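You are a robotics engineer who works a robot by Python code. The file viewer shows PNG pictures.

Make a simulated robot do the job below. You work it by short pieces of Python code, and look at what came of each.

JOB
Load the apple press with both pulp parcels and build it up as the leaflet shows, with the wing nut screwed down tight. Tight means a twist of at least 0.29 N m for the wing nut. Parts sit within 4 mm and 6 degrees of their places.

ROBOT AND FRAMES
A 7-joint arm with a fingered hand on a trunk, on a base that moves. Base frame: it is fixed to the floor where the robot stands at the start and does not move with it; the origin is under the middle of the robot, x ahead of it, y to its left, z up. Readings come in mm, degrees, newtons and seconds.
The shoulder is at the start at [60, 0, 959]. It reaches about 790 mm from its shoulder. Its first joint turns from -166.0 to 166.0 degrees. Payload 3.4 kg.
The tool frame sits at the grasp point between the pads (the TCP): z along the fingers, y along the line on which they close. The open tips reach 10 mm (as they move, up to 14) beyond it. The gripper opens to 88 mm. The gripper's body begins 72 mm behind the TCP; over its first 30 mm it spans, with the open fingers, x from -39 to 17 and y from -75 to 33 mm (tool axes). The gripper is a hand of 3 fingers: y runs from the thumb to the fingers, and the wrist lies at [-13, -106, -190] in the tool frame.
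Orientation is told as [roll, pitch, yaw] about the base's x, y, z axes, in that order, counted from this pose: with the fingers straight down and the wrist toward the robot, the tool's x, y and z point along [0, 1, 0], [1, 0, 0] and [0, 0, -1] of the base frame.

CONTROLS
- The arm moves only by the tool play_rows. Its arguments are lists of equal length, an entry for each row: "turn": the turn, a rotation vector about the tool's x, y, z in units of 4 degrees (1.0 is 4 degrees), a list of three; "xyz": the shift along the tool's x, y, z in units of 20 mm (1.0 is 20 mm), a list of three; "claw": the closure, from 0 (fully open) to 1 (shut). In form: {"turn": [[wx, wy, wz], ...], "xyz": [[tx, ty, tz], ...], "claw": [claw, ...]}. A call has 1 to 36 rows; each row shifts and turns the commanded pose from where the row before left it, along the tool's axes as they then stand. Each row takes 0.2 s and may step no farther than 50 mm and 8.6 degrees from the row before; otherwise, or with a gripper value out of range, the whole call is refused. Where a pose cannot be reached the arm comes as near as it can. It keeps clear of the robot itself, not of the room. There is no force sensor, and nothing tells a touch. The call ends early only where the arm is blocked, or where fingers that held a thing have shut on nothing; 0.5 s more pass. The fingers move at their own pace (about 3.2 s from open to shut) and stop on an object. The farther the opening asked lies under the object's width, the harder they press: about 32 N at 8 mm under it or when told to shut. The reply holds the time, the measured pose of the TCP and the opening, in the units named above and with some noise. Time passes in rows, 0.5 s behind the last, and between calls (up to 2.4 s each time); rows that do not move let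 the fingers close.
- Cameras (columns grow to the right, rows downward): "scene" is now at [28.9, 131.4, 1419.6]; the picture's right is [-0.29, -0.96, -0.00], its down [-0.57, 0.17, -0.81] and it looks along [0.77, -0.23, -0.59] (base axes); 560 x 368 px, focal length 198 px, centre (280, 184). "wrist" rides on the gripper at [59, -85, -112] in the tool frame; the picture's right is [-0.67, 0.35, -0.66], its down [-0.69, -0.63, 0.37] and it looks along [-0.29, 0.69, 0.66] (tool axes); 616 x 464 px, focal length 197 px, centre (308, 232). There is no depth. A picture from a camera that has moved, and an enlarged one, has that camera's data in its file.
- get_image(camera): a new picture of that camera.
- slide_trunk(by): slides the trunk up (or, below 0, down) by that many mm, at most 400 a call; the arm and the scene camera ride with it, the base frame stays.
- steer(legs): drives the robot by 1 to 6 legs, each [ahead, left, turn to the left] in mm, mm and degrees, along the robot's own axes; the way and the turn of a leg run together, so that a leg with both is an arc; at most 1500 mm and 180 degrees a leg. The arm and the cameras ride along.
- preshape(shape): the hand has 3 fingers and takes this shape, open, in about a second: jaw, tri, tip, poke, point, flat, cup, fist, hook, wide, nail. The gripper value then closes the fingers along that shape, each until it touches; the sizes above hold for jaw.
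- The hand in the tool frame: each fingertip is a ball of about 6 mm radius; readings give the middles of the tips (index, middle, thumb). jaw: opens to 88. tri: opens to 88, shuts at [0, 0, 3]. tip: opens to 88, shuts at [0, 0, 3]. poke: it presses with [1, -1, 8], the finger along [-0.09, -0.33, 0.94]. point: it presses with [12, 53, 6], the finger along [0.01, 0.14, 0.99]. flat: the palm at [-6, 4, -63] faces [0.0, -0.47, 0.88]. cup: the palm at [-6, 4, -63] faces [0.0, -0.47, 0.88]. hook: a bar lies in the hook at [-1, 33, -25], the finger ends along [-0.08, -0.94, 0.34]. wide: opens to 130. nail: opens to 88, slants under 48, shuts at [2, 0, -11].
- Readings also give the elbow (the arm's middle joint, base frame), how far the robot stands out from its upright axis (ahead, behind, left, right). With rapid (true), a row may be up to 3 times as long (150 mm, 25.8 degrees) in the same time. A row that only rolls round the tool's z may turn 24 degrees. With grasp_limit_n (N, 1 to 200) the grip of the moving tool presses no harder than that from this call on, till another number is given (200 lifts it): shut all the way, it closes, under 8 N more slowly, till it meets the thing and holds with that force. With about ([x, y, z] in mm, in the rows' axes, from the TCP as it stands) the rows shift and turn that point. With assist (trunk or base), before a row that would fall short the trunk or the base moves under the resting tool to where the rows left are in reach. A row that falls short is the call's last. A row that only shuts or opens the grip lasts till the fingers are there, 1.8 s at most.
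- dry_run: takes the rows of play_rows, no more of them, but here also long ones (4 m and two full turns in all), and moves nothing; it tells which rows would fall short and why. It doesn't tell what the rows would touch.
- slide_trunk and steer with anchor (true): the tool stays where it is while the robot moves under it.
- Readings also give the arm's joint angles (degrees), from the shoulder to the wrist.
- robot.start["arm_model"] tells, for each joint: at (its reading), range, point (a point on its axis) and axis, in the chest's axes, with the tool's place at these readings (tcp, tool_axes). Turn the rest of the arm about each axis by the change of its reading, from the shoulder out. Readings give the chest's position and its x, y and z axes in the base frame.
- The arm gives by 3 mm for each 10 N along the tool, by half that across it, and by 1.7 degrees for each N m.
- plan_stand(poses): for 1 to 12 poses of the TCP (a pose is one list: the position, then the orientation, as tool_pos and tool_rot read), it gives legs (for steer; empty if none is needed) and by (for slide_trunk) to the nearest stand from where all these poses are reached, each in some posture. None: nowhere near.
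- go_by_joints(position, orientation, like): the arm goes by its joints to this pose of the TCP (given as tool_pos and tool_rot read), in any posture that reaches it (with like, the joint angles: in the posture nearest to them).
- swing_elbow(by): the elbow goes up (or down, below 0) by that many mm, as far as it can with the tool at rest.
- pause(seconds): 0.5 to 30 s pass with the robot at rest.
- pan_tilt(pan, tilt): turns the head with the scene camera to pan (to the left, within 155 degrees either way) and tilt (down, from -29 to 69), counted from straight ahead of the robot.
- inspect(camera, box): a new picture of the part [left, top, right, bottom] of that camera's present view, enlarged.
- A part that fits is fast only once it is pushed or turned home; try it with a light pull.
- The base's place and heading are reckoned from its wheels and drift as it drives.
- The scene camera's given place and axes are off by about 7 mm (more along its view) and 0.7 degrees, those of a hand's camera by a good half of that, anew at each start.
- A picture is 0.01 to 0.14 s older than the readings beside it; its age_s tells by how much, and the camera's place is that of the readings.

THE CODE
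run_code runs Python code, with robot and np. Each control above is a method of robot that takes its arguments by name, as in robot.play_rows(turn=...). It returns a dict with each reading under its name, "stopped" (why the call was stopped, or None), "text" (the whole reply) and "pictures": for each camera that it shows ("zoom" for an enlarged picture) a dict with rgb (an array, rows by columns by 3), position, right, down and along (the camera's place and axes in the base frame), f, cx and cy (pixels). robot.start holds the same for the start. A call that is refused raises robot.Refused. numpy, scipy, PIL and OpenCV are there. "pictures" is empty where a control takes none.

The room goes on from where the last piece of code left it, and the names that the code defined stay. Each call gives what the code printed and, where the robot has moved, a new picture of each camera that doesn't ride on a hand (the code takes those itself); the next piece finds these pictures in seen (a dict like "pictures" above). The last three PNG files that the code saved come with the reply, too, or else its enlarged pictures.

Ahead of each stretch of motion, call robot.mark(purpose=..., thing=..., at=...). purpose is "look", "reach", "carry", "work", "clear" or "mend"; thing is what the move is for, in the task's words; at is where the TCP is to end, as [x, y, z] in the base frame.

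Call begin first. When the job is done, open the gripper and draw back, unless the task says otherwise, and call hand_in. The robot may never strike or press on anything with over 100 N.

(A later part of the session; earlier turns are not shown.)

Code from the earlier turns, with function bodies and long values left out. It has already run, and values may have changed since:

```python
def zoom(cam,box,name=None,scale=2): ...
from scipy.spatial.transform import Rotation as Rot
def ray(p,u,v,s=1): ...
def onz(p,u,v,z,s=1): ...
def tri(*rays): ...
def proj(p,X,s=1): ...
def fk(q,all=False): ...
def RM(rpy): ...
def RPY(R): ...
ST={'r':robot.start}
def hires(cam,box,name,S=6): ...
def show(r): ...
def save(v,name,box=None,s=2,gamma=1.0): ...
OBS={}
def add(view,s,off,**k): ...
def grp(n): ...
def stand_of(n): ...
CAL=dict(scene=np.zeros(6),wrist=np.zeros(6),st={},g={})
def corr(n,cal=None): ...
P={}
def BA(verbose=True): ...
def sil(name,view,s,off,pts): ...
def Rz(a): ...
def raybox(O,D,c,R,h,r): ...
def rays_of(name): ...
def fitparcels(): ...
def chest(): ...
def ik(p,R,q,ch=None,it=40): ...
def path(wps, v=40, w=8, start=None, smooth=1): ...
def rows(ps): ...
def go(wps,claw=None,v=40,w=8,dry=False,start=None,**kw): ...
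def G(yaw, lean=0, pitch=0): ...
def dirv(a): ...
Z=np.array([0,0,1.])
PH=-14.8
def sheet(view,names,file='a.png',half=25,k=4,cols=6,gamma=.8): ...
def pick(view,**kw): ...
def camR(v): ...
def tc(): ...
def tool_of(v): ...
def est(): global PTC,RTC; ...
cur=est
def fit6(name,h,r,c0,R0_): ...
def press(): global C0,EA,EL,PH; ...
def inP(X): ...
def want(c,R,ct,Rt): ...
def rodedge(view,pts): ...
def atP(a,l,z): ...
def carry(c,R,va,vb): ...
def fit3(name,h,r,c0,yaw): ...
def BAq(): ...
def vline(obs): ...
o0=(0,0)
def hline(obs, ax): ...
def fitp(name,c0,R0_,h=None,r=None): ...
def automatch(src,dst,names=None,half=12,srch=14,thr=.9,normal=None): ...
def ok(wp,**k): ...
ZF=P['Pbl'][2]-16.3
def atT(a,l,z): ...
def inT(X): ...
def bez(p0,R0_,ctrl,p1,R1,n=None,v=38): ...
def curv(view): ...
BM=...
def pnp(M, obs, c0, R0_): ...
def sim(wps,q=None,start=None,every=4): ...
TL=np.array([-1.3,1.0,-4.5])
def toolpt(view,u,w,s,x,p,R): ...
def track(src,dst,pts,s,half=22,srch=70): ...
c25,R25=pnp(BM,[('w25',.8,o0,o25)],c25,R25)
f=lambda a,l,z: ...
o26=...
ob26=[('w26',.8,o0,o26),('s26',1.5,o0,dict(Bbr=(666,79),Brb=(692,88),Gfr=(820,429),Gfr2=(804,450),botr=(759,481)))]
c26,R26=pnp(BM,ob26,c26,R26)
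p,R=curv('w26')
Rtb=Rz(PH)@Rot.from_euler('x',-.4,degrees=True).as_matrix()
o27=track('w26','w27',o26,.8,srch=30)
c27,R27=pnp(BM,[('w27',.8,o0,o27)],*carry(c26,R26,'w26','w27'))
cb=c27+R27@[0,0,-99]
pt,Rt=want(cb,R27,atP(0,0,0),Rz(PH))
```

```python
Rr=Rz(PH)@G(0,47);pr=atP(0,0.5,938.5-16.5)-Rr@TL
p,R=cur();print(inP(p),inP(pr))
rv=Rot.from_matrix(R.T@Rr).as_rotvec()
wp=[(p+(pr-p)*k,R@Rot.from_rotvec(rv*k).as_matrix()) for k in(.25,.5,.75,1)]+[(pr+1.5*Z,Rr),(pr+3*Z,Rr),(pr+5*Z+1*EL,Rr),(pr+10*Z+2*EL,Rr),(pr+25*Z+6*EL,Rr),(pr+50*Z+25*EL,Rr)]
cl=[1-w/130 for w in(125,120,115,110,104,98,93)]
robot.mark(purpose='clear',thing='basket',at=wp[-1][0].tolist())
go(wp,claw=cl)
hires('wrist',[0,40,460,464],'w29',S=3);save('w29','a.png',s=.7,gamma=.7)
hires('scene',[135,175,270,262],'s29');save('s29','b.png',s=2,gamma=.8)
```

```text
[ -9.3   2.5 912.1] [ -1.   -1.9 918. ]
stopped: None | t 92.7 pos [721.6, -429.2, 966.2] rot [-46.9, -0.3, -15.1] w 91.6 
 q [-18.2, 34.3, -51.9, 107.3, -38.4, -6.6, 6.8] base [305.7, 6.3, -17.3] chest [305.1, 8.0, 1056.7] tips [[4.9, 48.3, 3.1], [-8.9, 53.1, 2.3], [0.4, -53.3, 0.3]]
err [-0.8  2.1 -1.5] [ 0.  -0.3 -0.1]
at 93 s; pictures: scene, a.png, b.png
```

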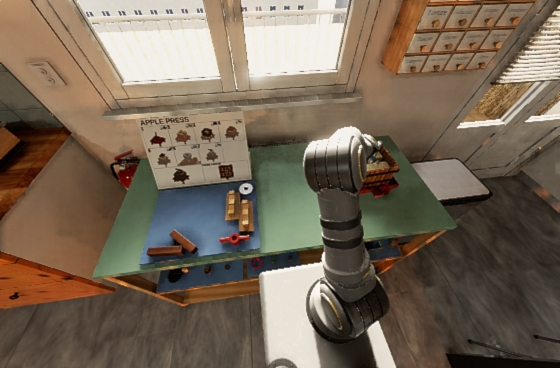

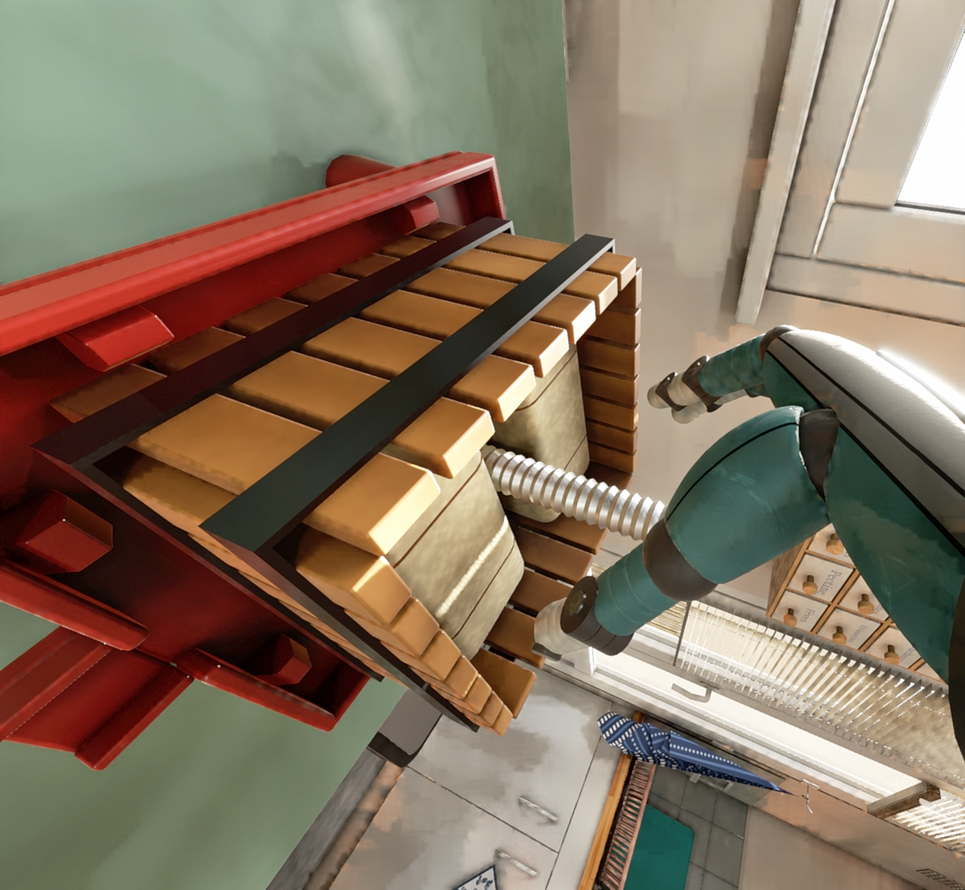

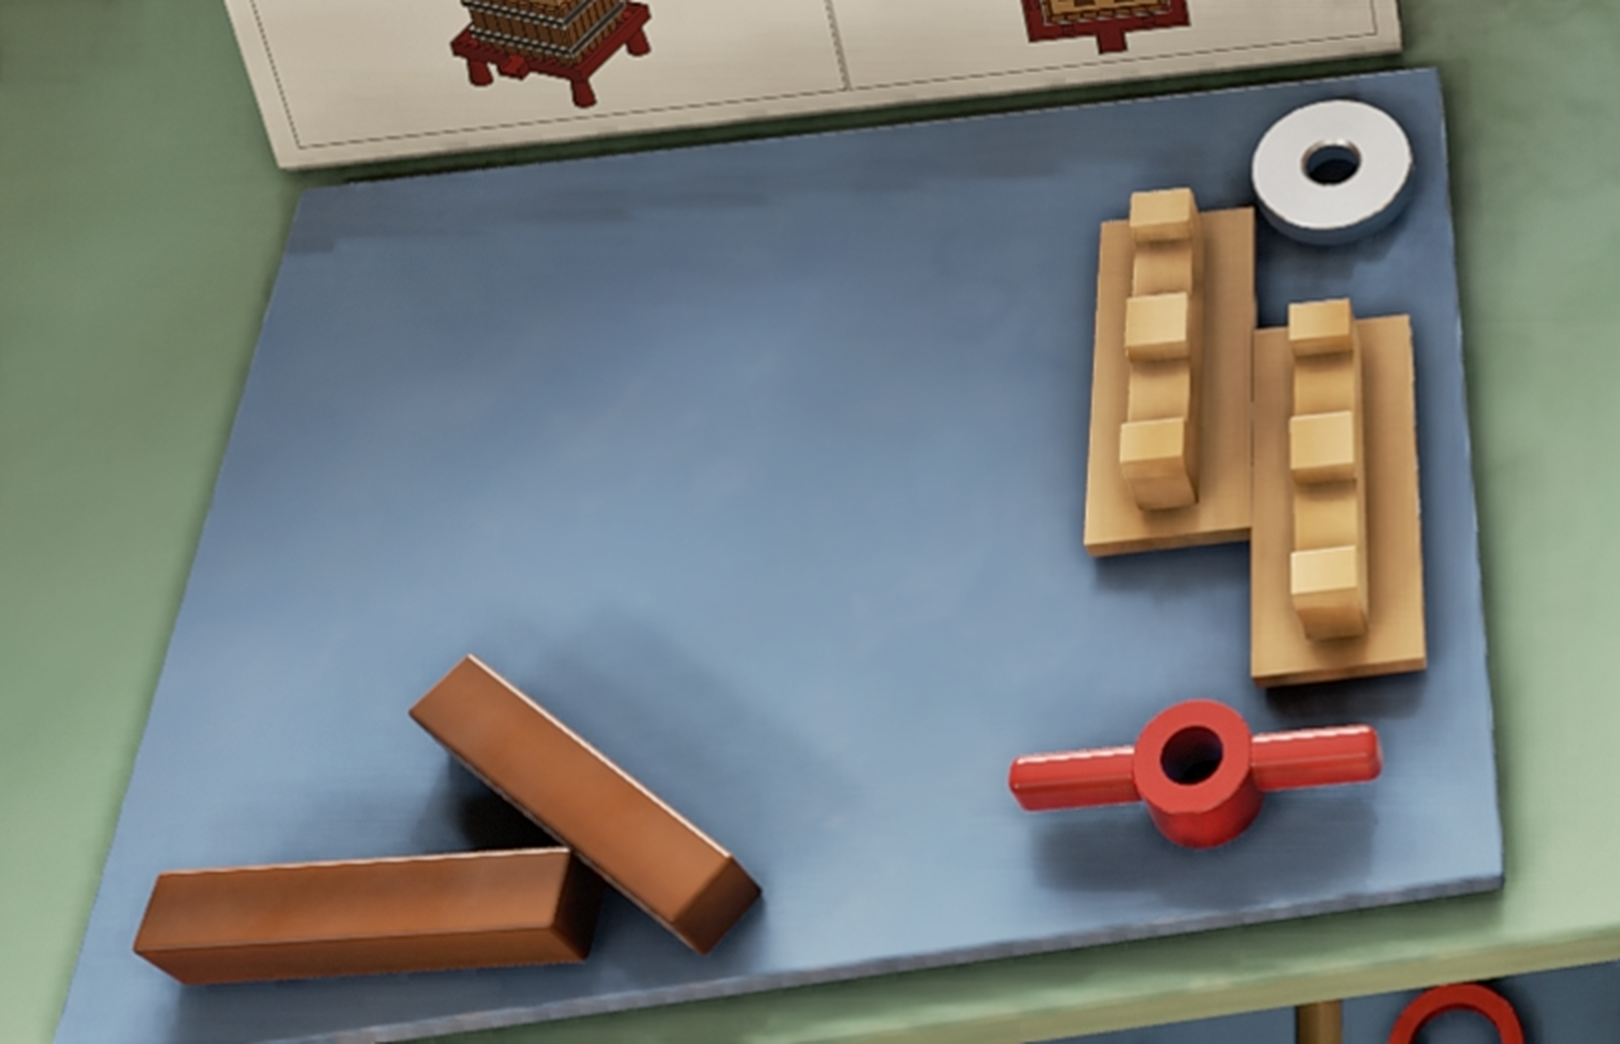

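```python
add('w29',.7,o0,Pbl=(495,156),LBob=(434,202),LBib=(440,217),LFob=(154,313),LFib=(176,337),LFif=(111,367),LFof=(85,342),FLil=(65,519),FLir=(113,547),FLor=(80,571),FLol=(25,546),Pfr=(330,733))
automatch('s12m','s29',['matbr','matfr','LAbr','Abr','Abl','nut','washer']);BAq();print(CAL['g']['w29'])
o29=dict(Hfl=(252,552),Hfl2=(199,525),Hbl=(615,240),Hbl2=(585,233),Gbl=(513,222),Gbl2=(488,216),Gfl=(72,464),Gfl2=(30,446),Hfr=(477,732),Blb=(636,259),Bfr=(503,736),Blf=(366,530),Bfl=(351,591))
c29,R29=pnp(BM,[('w29',.7,o0,o29)],atP(0,0,938),Rz(PH))
oc=(P['b2fl']+P['b2br']+P['b2fr']+P['b2bl'])/4;d=P['b2bl']+P['b2br']-P['b2fl']-P['b2fr'];oh=np.degrees(np.arctan2(d[1],d[0]));ZM=P['matbr'][2];oc[2]=ZM
for n in['b2fl','b2br']:print(n,Rz(oh).T@(P[n]-oc))
for n,a,b_ in [('f_fl',(1401,648),(78,698)),('f_bl',(1397,606),(141,689)),('f_br',(1459,601),(203,739)),('f_fr',(1464,641),(146,756)),('m_fl',(1387,526),(275,664)),('m_bl',(1381,475),(340,653)),('m_br',(1440,469),(392,702)),('m_fr',(1447,519),(333,717)),('b_fl',(1373,401),(446,633)),('b_bl',(1368,365),(492,627)),('b_br',(1426,359),(541,673)),('b_fr',(1431,395),(500,682))]:
    X,e=tri(ray(corr('s1m'),a[0]/2,a[1]/2+360),ray(corr('w1m'),*b_));print(n,Rz(oh).T@(X-oc),end=' ')
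print()
for u,w in [(219,757),(326,733),(405,716),(497,696),(153,772),(168,818)]:
    o,d=ray(corr('w1m'),u,w);o=Rz(oh).T@(o-oc);d=Rz(oh).T@d;print(o+d*(-10-o[1])/d[1],end=' ')
print('\nblock top',P['k1fl'][2]-ZM,'washer',P['washer'][2]-ZM,'nut',P['nut'][2]-ZM,ZM)
```

```text
s29 4 matched, mean shift [-0.  -0.9]
cost 238.7 762 {0: array([-1.57,  0.6 ,  0.14]), 3: array([ 0.18,  0.06, -0.07])} ["s29 1.8 [('nut', 3.4)]", "w19 1.62 [('LTR', 3.0), ('Atl', 4.1)]", "w27 2.25 [('LFob', 5.9)]", "w29 1.75 [('FLol', 4.6)]", "w7 1.64 [('LBof', 3.6)]", "w9 1.6 [('L7br', 3.1)]"]
press [ 717.1 -452.8    0. ] -15.02 top [ 717.5 -453.3 1013.7] rim 855.2
[-0.3  0.2  0.7  0.   0.  -0. ]
c [ 718.7 -452.8  938.7] inP [  1.6   0.5 938.7] rpy [ -0.2  -0.1 -15.2] res [0.3 0.1 0.4 0.7 0.4 0.5 0.1 0.4 0.1 0.5 0.1 1.  0.1]
b2fl [-64.6  27.   12.6]
b2br [ 64.4 -27.   12.5]
f_fl [-53.7   9.8  43.5] f_bl [-39.8   9.4  43.6] f_br [-41.   -9.8  44.6] f_fr [-54.3  -9.9  42.6] m_fl [-8.2 10.1 42.1] m_bl [ 9.6 10.  42.8] m_br [ 8.1 -9.4 43.5] m_fr [-8.8 -9.4 41.6] b_fl [39.4 10.  42.8] b_bl [54.1 10.2 41.9] b_br [52.9 -9.4 42.5] b_fr [39.4 -9.4 41.8] 
[-38.9 -10.   35.8] [-11.7 -10.   36.2] [ 10.1 -10.   36.2] [ 37.7 -10.   36.3] [-54.4 -10.   35.5] [-55.3 -10.   14. ] 
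block top 29.974776729417044 washer 12.050064905953377 nut 29.507548958805387 789.9536744848609
at 93 s; pictures: none, as the robot has not moved
```

```python
OBS.pop(('s29','nut'),None);OBS.pop(('w27','LFob'),None);OBS.pop(('w29','FLol'),None);BAq();ZM=P['matbr'][2];ZF=P['Pbl'][2]-16
DM=dict(fl=(-64.5,27,12.3),fr=(-64.5,-27,12.3),bl=(64.5,27,12.3),br=(64.5,-27,12.3))
for n in list(DM): DM[n+'0']=DM[n][:2]+(0.3,)
for t,(x0,x1) in dict(f=(-53.5,-40),m=(-8.8,8.8),b=(40,53.5)).items():
    DM.update({t+'_fl':(x0,9.8,42.3),t+'_fr':(x0,-9.8,42.3),t+'_bl':(x1,9.8,42.3),t+'_br':(x1,-9.8,42.3)})
def flat(M,view,s,off,d,z0):
    v=corr(view);A=np.array([M[n][:2] for n in d],float);B=np.array([onz(v,u/s+off[0],w/s+off[1],z0+M[n][2])[:2] for n,(u,w) in d.items()])
    a=A-A.mean(0);b=B-B.mean(0);yaw=np.degrees(np.arctan2((a[:,0]*b[:,1]-a[:,1]*b[:,0]).sum(),(a*b).sum()));R=Rz(yaw)[:2,:2];c=B.mean(0)-R@A.mean(0)
    print('c',c,'T',inT(np.r_[c,z0]),'P',inP(np.r_[c,z0]),'yaw %.1f'%yaw,np.linalg.norm(A@R.T+c-B,axis=1));return np.r_[c,z0],yaw
D1=flat(DM,'s29',2,o0,dict(fl=(1083,544),bl=(1101,223),br=(1254,207),b_bl=(1131,194),b_br=(1190,187),m_bl=(1127,298),m_br=(1187,292),f_bl=(1121,424),f_br=(1183,418)),ZM)
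D2=flat(DM,'s29',2,o0,dict(fl=(1251,677),fr=(1426,658),br=(1409,314),b_bl=(1290,304),b_br=(1350,298),m_bl=(1290,417),m_br=(1352,410),f_bl=(1291,553),f_br=(1355,546)),ZM)
p,R=curv('w16')
for n,uv,x in [('idxPIP',(886,590),16),('idxDIP',(838,633),12),('thIP',(783,795),8),('thMCP',(875,815),10)]: print(n,toolpt('w16',*uv,.9,x,p,R))
p,R=tool_of('w18')
for n,uv,x in [('midPIP',(377,365),-23),('midDIP',(404,403),-17)]: print(n,toolpt('s18',*uv,1.5,x,p,R))
p,R=curv('w13')
for n,uv,x in [('idxPIP',(772,245),16),('idxDIP',(735,296),12),('midPIP',(795,226),-7),('idxMCP',(885,195),10)]: print(n,toolpt('s13',*uv,2,x,p,R))
```

```text
cost 223.2 756 {0: array([-1.66,  0.72,  0.14]), 3: array([ 0.18,  0.1 , -0.07])} ["w19 1.63 [('LTR', 3.0), ('Atl', 4.1)]", "w7 1.65 [('LBof', 3.7)]", "w9 1.6 [('L7br', 3.1)]"]
press [ 717.1 -452.8    0. ] -15.03 top [ 717.5 -453.2 1013.7] rim 855.1
c [842.2 124. ] T [764.  375.5 790. ] P [-28.7 589.5 790. ] yaw -19.7 [0.6 0.4 0.4 0.7 0.3 0.5 0.6 0.3 0.1]
c [773.9  90.8] T [709.1 323.  790. ] P [-86.1 539.7 790. ] yaw -19.6 [0.8 1.2 0.3 0.1 0.3 0.7 0.8 0.4 0.2]
idxPIP [ 16.   27.2 -31.3]
idxDIP [12.  25.9 -8.7]
thIP [  8.  -29.6 -15. ]
thMCP [ 10.  -41.1 -49.8]
midPIP [-23.   28.  -40.6]
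midDIP [-17.   20.8 -10.7]
idxPIP [ 16.   36.1 -29.9]
idxDIP [12.  34.4 -7.7]
midPIP [ -7.   49.7 -26.4]
idxMCP [ 10.   24.8 -65. ]
at 93 s; pictures: none, as the robot has not moved
```

```python
gd=D2[0]+Rz(D2[1])@[-19,0,30.5];Rgd=G(D2[1]+90,15)
robot.mark(purpose='reach',thing='first pressing board',at=gd.tolist())
r=show(robot.preshape(shape='jaw'));ST['claw']=0.
p,R=cur()
wp=bez(p,R,[p+120*EL+50*Z,gd+160*Z-80*EL+60*EA],gd+45*Z,Rgd,v=40)
sim(wp+[(gd,Rgd)],every=5)
if ok(wp+[(gd,Rgd)]):
    go(wp,claw=.59)
    hires('wrist',[0,40,420,464],'w30',S=3);save('w30','a.png',s=.8,gamma=.8)
    hires('scene',[325,120,418,205],'s30');save('s30','b.png',s=2,gamma=.8)
```

```text
stopped: None | t 93.6 pos [721.8, -428.9, 966.2] rot [-46.9, -0.3, -15.1] w 81.0 
 q [-18.3, 34.3, -52.0, 107.3, -38.4, -6.6, 6.9] base [305.9, 6.2, -17.3] chest [305.1, 8.0, 1056.7] tips [[4.1, 49.5, 2.1], [-8.8, 49.7, 3.4], [0.1, -50.6, 0.8]]
0 [ 818. -187.  967.] [-19.  34. -52. 107. -38.  -6.   7.] 0
5 [800. -41. 988.] [ 20.   6.   6. 121. -30.   5. -26.] 0
10 [762. 141. 966.] [ 37.   1.  40. 128.  39.  16. -96.] 0
15 [705. 301. 891.] [  27.   22.   50.  127.   45.   14. -114.] 0
19 [690. 324. 820.] [  26.   42.   50.  125.   42.    4. -125.] 0
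19 every row is in reach
stopped: None | t 97.8 pos [755.6, 96.9, 865.7] rot [-15.1, 0.1, 70.7] w 37.0 
 q [29.3, 32.0, 54.3, 126.1, 33.3, 10.7, -110.2] base [305.8, 6.3, -17.3] chest [306.0, 8.5, 1057.6] tips [[5.5, 24.3, 2.7], [-8.6, 23.1, 3.0], [0.0, -24.8, 1.9]]
err [-1.5  0.  -0.4] [-0.  -0.   0.3]
at 98 s; pictures: scene, a.png, b.png
```

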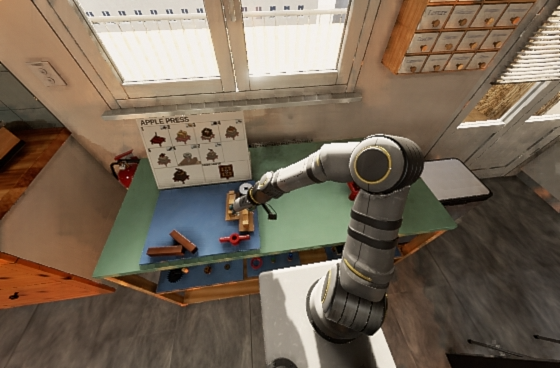

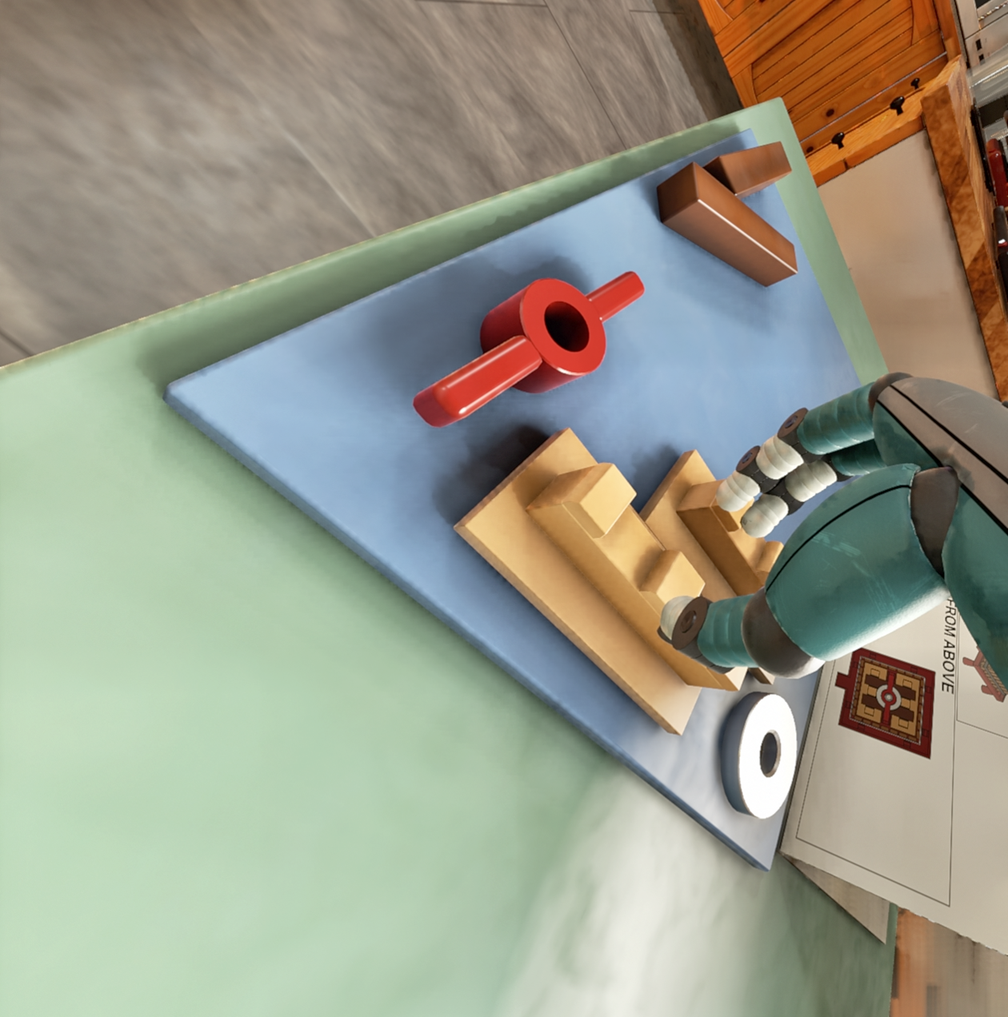

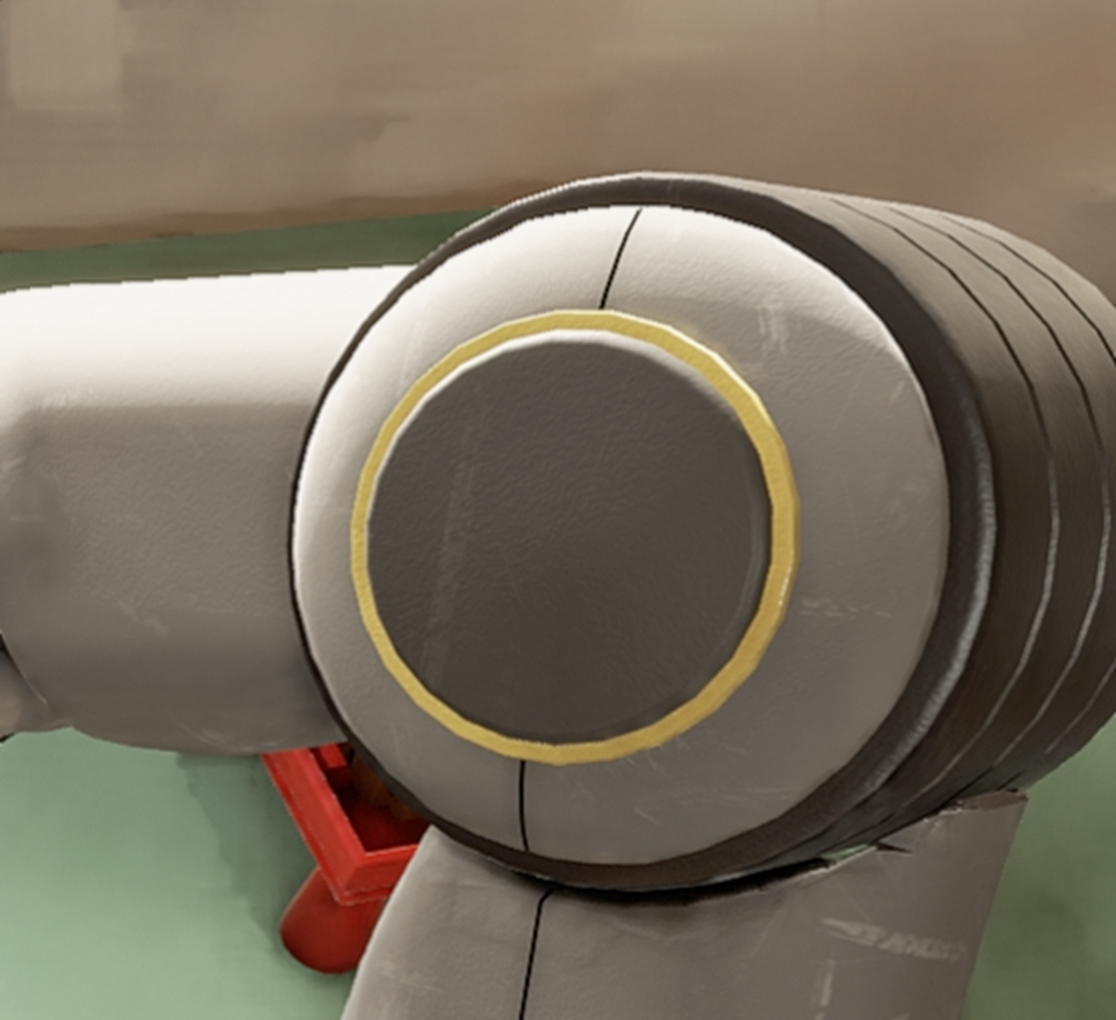

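```python
add('w30',.8,o0,matfr=(170,385),matbr=(770,869),matfl=(750,130),washer=(771,753),Ac=(889,698),Atr=(931,759),Atl=(935,669),Abr=(838,725),LAtr=(949,906),nut2=(566,326))
add('s29',2,o0,nut2=(1192,756));BAq()
c,R=pnp(DM,[('w30',.8,o0,dict(fl=(569,427),fr=(468,526),fr0=(453,528),br=(681,736),f_fl=(607,463),f_bl=(636,494),f_br=(602,531),f_fr=(575,501))),('s29',2,o0,dict(fl=(1251,677),fr=(1426,658),br=(1409,314),b_bl=(1290,304),b_br=(1350,298),m_bl=(1290,417),m_br=(1352,410),f_bl=(1291,553),f_br=(1355,546)))],D2[0],Rz(D2[1]))
yw=Rot.from_matrix(R).as_euler('xyz',degrees=True)[2]
gd=c+Rz(yw)@[-19,0,30.5];Rgd=G(yw+90,15)
go([(gd+20*Z,Rgd,13),(gd,Rgd,10)],start=curv('w30'))
go([(gd,Rgd)]*4,claw=.9,start=(gd,Rgd),grasp_limit_n=14)
robot.mark(purpose='carry',thing='first pressing board',at=atP(38.5,19,945).tolist())
go([(gd+5*Z,Rgd),(gd+18*Z-2*EL,Rgd),(gd+45*Z-8*EL,Rgd)],start=(gd,Rgd))
hires('wrist',[130,130,430,400],'w31',S=4);save('w31','a.png',s=.8,gamma=.9)
```

```text
cost 245.6 775 {0: array([-1.81,  1.57,  0.13]), 3: array([-0.  ,  0.46, -0.05])} ["w19 1.7 [('LTR', 3.2), ('Atl', 4.3)]", "w7 1.65 [('LBof', 3.6)]", "w9 1.63 [('L7br', 3.1)]"]
press [ 715.9 -452.2    0. ] -15.04 top [ 716.3 -452.6 1013.4] rim 854.9
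c [772.7  91.8 789.6] inP [-86.3 540.1 789.6] rpy [  0.4  -0.7 -19.7] res [0.7 0.5 1.3 0.6 1.9 0.6 0.9 1.2 0.4 0.8 0.2 0.2 0.1 0.9 1.1 0.9 0.9]
stopped: None | t 99.1 pos [756.6, 97.8, 822.9] rot [-15.0, 0.0, 70.2] w 37.0 
 q [26.9, 42.4, 51.4, 125.1, 29.9, 3.2, -113.1] base [305.8, 6.2, -17.3] chest [306.1, 8.4, 1057.6] tips [[5.5, 24.3, 2.7], [-8.6, 23.1, 3.0], [0.0, -24.8, 1.9]]
err [ 1.3 -0.3  2.2] [ 0. -0. -0.]
stopped: None | t 100.6 pos [756.6, 97.8, 822.8] rot [-15.0, 0.0, 70.2] w 18.1 
 q [27.0, 42.4, 51.4, 125.1, 29.9, 3.2, -113.2] base [305.8, 6.2, -17.3] chest [306.1, 8.4, 1057.6] tips [[5.8, 12.4, 3.8], [-8.7, 13.7, 3.1], [-0.2, -13.5, 2.5]]
err [ 1.3 -0.2  2.1] [ 0. -0. -0.]
stopped: None | t 101.8 pos [754.7, 90.0, 866.3] rot [-15.0, 0.0, 70.2] w 18.0 
 q [31.1, 31.9, 55.2, 126.3, 31.7, 11.2, -109.0] base [305.8, 6.3, -17.3] chest [306.1, 8.5, 1057.6] tips [[5.8, 12.4, 3.8], [-8.7, 13.7, 3.1], [-0.2, -13.5, 2.5]]
err [ 2.1 -0.5  1.9] [ 0.1  0.  -0.1]
at 102 s; pictures: scene, a.png
```

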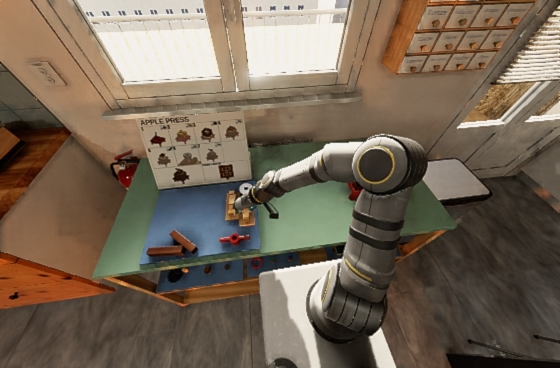

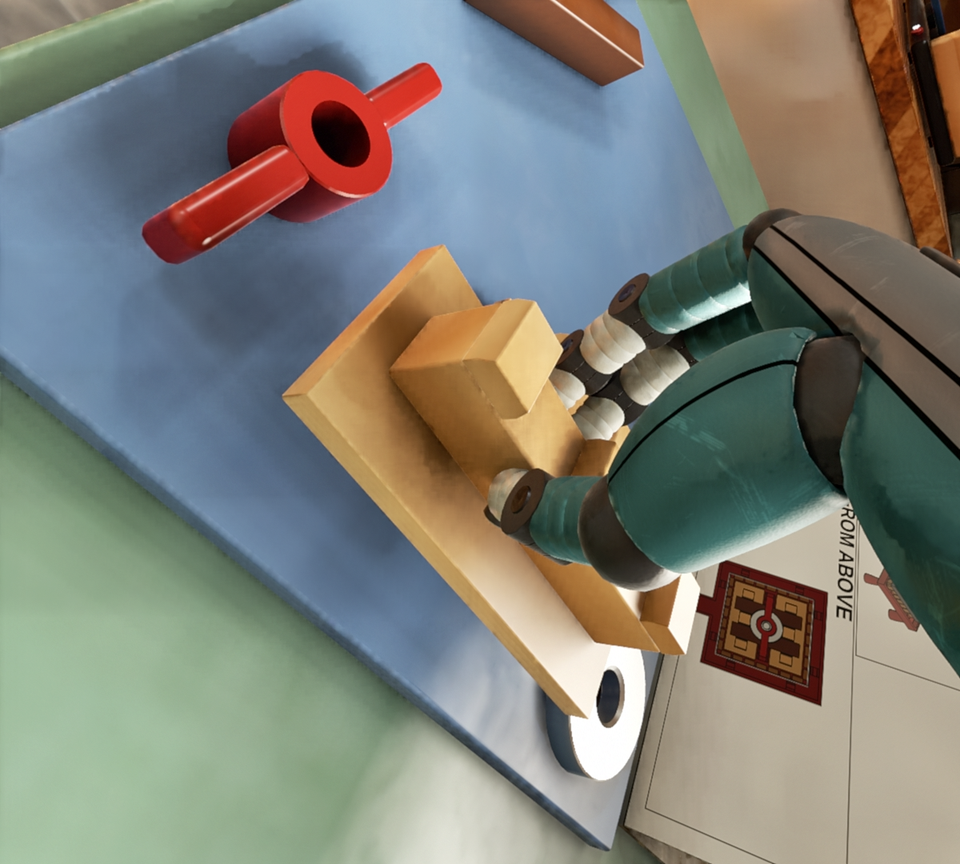

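```python
o31=dict(fl=(443,244),fl0=(421,251),fr=(305,393),fr0=(281,397),br=(587,719),br0=(564,713),f_fl=(536,301),f_bl=(564,349),f_br=(527,413),f_fr=(494,361),b_br=(686,655),b_bl=(701,590),b_fr=(670,628))
c31,R31=pnp(DM,[('w31',.8,o0,o31)],c+45*Z,Rz(yw));p,R=cur();print('TCP',R31.T@(p-c31),[R31.T@(p+R@t-c31) for t in ST['r']['fingertips']])
pt,Rt=want(c31,R31,atP(43,3,952),Rz(PH-90));print(inP(pt),RPY(Rt))
pm=pt+110*EL+12*Z+8*EA
wp=bez(p,R,[p+100*Z-60*EL,pm+150*EL],pm,Rt,v=32)[:-2]+[(pm,Rt)]+bez(pm,Rt,[],pt,Rt,n=5)
if ok(wp):
    go(wp)
    hires('wrist',[60,60,460,464],'w32',S=3);save('w32','a.png',s=.9,gamma=.75)
```

```text
c [771.1  84.1 835.1] inP [-85.8 532.3 835.1] rpy [  1.    2.4 -20.4] res [1.4 1.5 0.6 1.4 0.5 2.8 0.  0.2 0.4 0.2 0.3 0.4 0.3]
TCP [-18.6   0.3  31.1] [array([-23.1,  12.6,  25.6]), array([-9.5, 14.1, 30.6]), array([-17.5, -13.2,  29. ])]
[ 43.3  21.6 983.1] [-17.3   0.9 -14.5]
21 every row is in reach
stopped: None | t 107.3 pos [763.0, -442.4, 982.6] rot [-17.2, 0.9, -14.4] w 17.4 
 q [41.1, 35.4, 13.6, 76.9, 2.1, 29.9, -43.2] base [305.8, 6.3, -17.3] chest [306.2, 7.0, 1058.1] tips [[4.9, 12.4, 2.8], [-8.7, 13.7, 3.1], [1.1, -14.1, 2.5]]
err [-0.9  0.6 -0.4] [ 0.1 -0.1  0.1]
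at 107 s; pictures: scene, a.png
```

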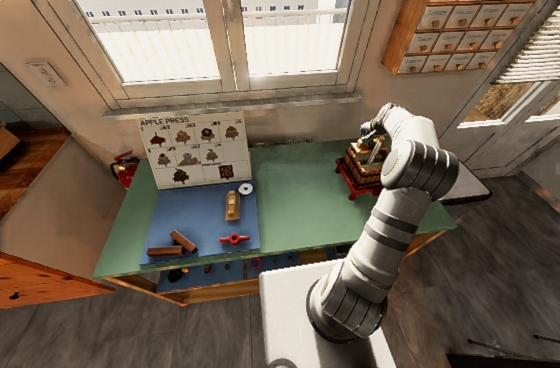

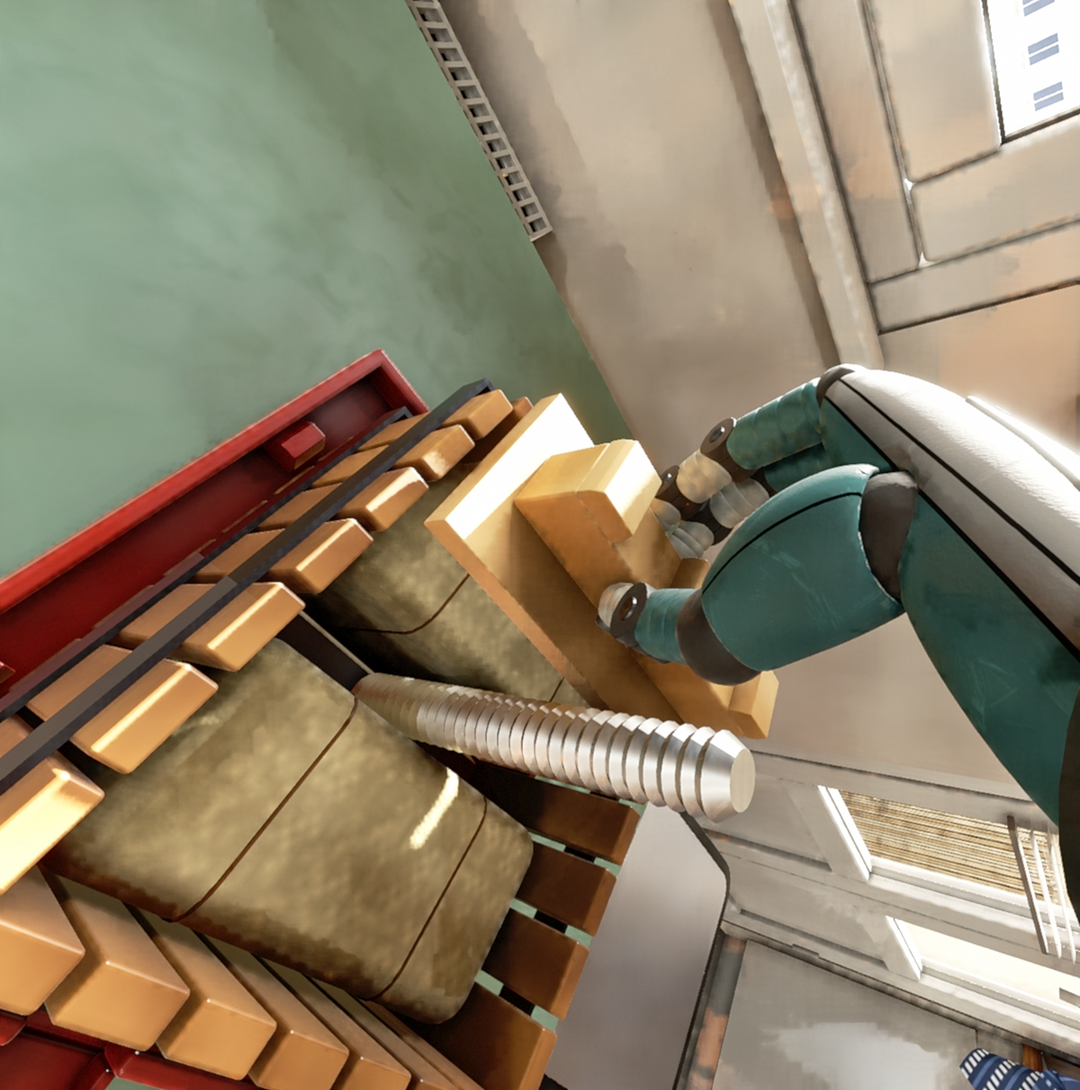

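```python
for n in['fl0','fr0','bl0','br0']:DM[n]=DM[n][:2]+(2.3,)
hires('scene',[325,120,418,205],'s32');save('s32','b.png',(0,0,400,450),s=2,gamma=.8)
add('w32',.9,o0,Pbl=(381,349),top=(742,780),LBob=(315,423),LBib=(326,438),LBif=(297,459),LBof=(287,444),NHbl=(488,378),NBlb=(498,389))
add('w29',.7,o0,NHbl=(615,240),NBlb=(636,259),NHfl=(252,552),NBlf=(366,530),NBfl=(351,591),NBfr=(503,736),NHfr=(477,732))
automatch('s16','s32',thr=.85);BAq();print(CAL['g']['w32'])
c31,R31=pnp(DM,[('w31',.8,o0,o31)],c31,R31)
o32=dict(fl=(560,393),fl0=(541,400),fr=(444,518),fr0=(423,523),f_fl=(638,441),f_bl=(662,482),f_br=(631,536),f_fr=(603,492),b_br=(767,738),b_bl=(779,684))
c32,R32=pnp(DM,[('w32',.9,o0,o32)],*carry(c31,R31,'w31','w32'));c,R=carry(c31,R31,'w31','w32');print(inP(c),Rot.from_matrix(R).as_euler('xyz',degrees=True))
```

```text
s32 6 matched, mean shift [-0.9 -0.3]
cost 258.1 801 {0: array([-1.78,  1.57,  0.13]), 3: array([ 0.02,  0.43, -0.05])} ["w15 1.18 [('top', 3.0)]", "w19 1.71 [('LTR', 3.2), ('Atl', 4.3)]", "w32 1.69 [('LBof', 4.0)]", "w7 1.6 [('LBof', 3.2)]", "w9 1.63 [('L7br', 3.1)]"]
press [ 715.8 -452.2    0. ] -15.02 top [ 716.1 -452.6 1013.5] rim 855.0
[-0.2 -0.1  0.   0.  -0.  -0. ]
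c [770.6  83.8 835.3] inP [-86.  531.9 835.3] rpy [  0.6   2.5 -20.2] res [1.  0.5 0.4 0.7 0.5 1.2 0.1 0.3 0.4 0.2 0.2 0.3 0.3]
c [ 757.2 -458.3  950.2] inP [ 41.5   4.8 950.2] rpy [  -0.4    0.3 -104.5] res [1.  0.2 0.6 0.6 0.1 0.3 0.5 0.1 0.3 0.2]
[ 41.1   4.3 950.9] [  -0.4    0.3 -104.8]
at 107 s; pictures: b.png
```

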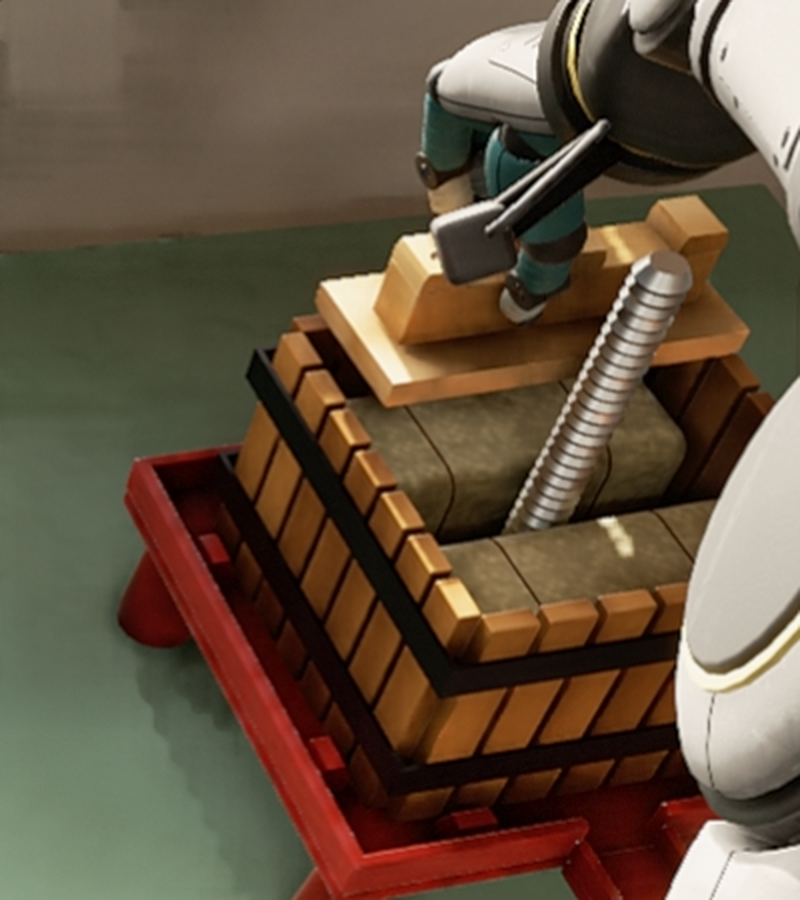

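```python
OBS.pop(('w32','LBof'))
add('s32',2,o0,NHbl=(254,348),NHfl=(451,668),NBlb=(281,335),NBlf=(459,621),NBfl=(485,627));BAq()
c32,R32=pnp(DM,[('w32',.9,o0,o32),('s32',2,o0,dict(fl=(321,282),fr=(393,387),fr0=(387,408),br=(750,329),b_bl=(697,195),b_br=(729,231)))],c32,R32)
ZB=P['Pbl'][2]+57.3
pt,Rt=want(c32,R32,atP(38.6,0.2,0),Rz(PH-90))
go([(pt+944*Z,Rt,5),(pt+920*Z,Rt,8),(pt+(ZB-1.3)*Z,Rt,4)])
hires('wrist',[60,60,460,464],'w33',S=3);hires('scene',[325,120,418,205],'s33')
o33=track('w32','w33',o32,.9,srch=20,half=14)
automatch('s32','s33');automatch('w32','w33',thr=.85);BAq()
c33,R33=pnp(DM,[('w33',.9,o0,o33)],*carry(c32,R32,'w32','w33'))
save('w33','a.png',(150,200,1200,1100),s=.9,gamma=.75);save('s33','b.png',(0,60,400,450),s=2,gamma=.8)
```

```text
cost 253.7 806 {0: array([-1.79,  1.58,  0.13]), 3: array([-0.  ,  0.44, -0.05])} ["w19 1.71 [('LTR', 3.2), ('Atl', 4.3)]", "w7 1.68 [('LBof', 3.7)]", "w9 1.63 [('L7br', 3.1)]"]
press [ 715.8 -452.2    0. ] -15.03 top [ 716.1 -452.6 1013.5] rim 855.0
c [ 756.7 -458.7  950.4] inP [ 41.2   4.4 950.4] rpy [  -0.8    0.  -104.6] res [1.  0.7 0.9 0.7 0.3 0.3 0.3 0.2 0.6 0.5 0.2 0.7 1.2 0.7 0.4 0.5]
stopped: None | t 109.1 pos [759.1, -445.7, 944.4] rot [-17.3, 0.3, -14.9] w 17.4 
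 q [42.2, 38.0, 14.1, 80.3, 2.5, 23.5, -44.6] base [305.8, 6.2, -17.3] chest [306.2, 7.1, 1058.1] tips [[4.9, 12.4, 2.8], [-8.7, 13.7, 3.1], [1.1, -14.1, 2.5]]
err [ 0.4 -0.4  1.6] [-0.1  0.3  0. ]
[('fl', -17, -14, 0.64), ('fl0', -9, -17, 0.7), ('fr', 20, 20, 0.57), ('fr0', -16, -11, 0.66), ('f_fl', 0, 0, 0.88), ('f_bl', 0, 0, 0.97), ('f_br', -1, 0, 0.98), ('f_fr', -1, 0, 0.99), ('b_br', 4, 0, 0.33), ('b_bl', 2, -1, 0.94)]
s33 11 matched, mean shift [-0.8 -0.3]
w33 5 matched, mean shift [4.1 0.2]
cost 261.8 838 {0: array([-1.77,  1.53,  0.13]), 3: array([ 0.05,  0.37, -0.04])} ["w12 1.26 [('Pfl', 3.0)]", "w19 1.71 [('LTR', 3.2), ('Atl', 4.3)]", "w30 1.61 [('Atl', 3.0)]", "w7 1.7 [('LBof', 3.9)]", "w9 1.63 [('L7br', 3.1)]"]
press [ 715.8 -452.3    0. ] -15.02 top [ 716.1 -452.7 1013.5] rim 855.1
c [ 754.3 -461.9  913.4] inP [ 39.7   0.7 913.4] rpy [   1.6    0.2 -104.5] res [0.  0.2 0.2 0.3 0.1]
at 109 s; pictures: scene, a.png, b.png
```

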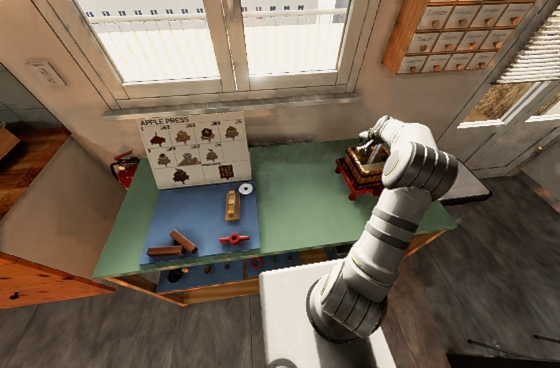

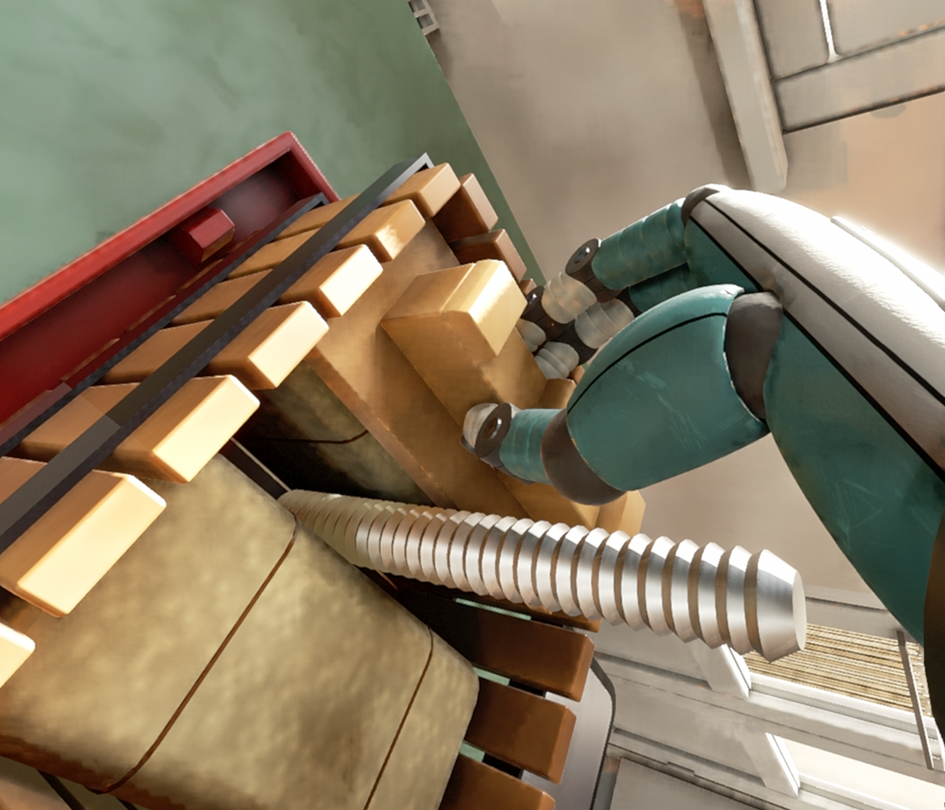

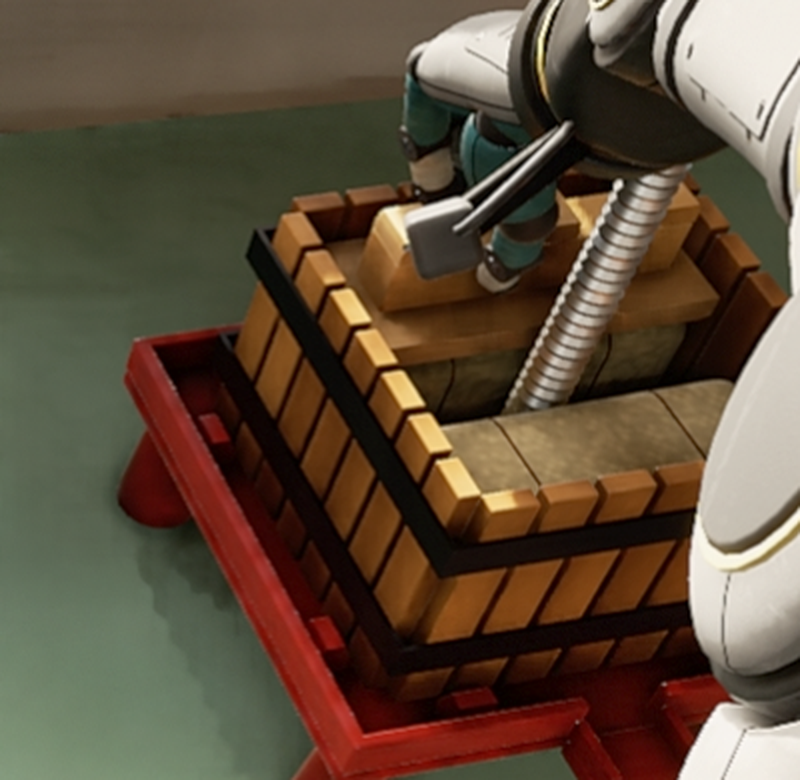

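```python
p,R=cur();p1_=p-1.0*Z-.4*EA
pe=p1_+55*Z+30*EL
robot.mark(purpose='clear',thing='first pressing board',at=pe.tolist())
go([(p1_,R)]*4+[(p1_+8*Z+3*EL,R),(p1_+25*Z+10*EL,R),(pe,R)],claw=[.9,.68])
hires('wrist',[60,60,460,464],'w34',S=3)
ZM=P['matbr'][2]
D1=flat(DM,'s29',2,o0,dict(fl=(1083,544),bl=(1101,223),br=(1254,207),b_bl=(1131,194),b_br=(1190,187),m_bl=(1127,298),m_br=(1187,292),f_bl=(1121,424),f_br=(1183,418)),ZM)
gd=D1[0]+Rz(D1[1])@[-26,0,28.2];Rgd=G(D1[1]+90,26)
robot.mark(purpose='reach',thing='second pressing board',at=gd.tolist())
p,R=cur()
wp=bez(p,R,[p+120*EL+40*Z,gd+160*Z-80*EL+40*EA],gd+45*Z,Rgd,v=40)
if ok(wp+[(gd,Rgd)]):
    go(wp,claw=.59)
    hires('wrist',[0,40,420,464],'w35',S=3);save('w35','a.png',(300,100,1260,1200),s=.8,gamma=.8)
    save('w34','b.png',(150,300,1100,1000),s=1,gamma=.75)
```

```text
stopped: None | t 111.7 pos [766.2, -416.2, 996.1] rot [-17.4, 0.3, -15.0] w 29.3 
 q [38.3, 30.2, 12.3, 82.4, 1.5, 28.5, -39.5] base [305.8, 6.3, -17.3] chest [306.2, 7.2, 1058.0] tips [[5.6, 18.8, 2.6], [-10.2, 20.1, 3.0], [0.3, -21.1, 1.2]]
err [-0.3  0.3 -2.9] [-0.   0.1 -0.1]
c [841.2 124.8] T [762.8 375.9 789.3] P [-28.5 589.8 789.3] yaw -19.7 [0.7 0.3 0.4 0.7 0.3 0.5 0.6 0.2 0. ]
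19 every row is in reach
stopped: None | t 116.1 pos [816.5, 132.5, 864.3] rot [-26.1, -0.1, 70.2] w 36.7 
 q [13.8, 37.7, 47.7, 117.7, 13.1, -2.1, -92.0] base [305.8, 6.3, -17.3] chest [306.0, 8.4, 1058.4] tips [[3.9, 24.0, 3.8], [-10.5, 24.5, 3.3], [-0.3, -24.9, 1.8]]
err [-1.2 -0.2  1.8] [ 0.1 -0.1 -0.1]
at 116 s; pictures: scene, a.png, b.png
```

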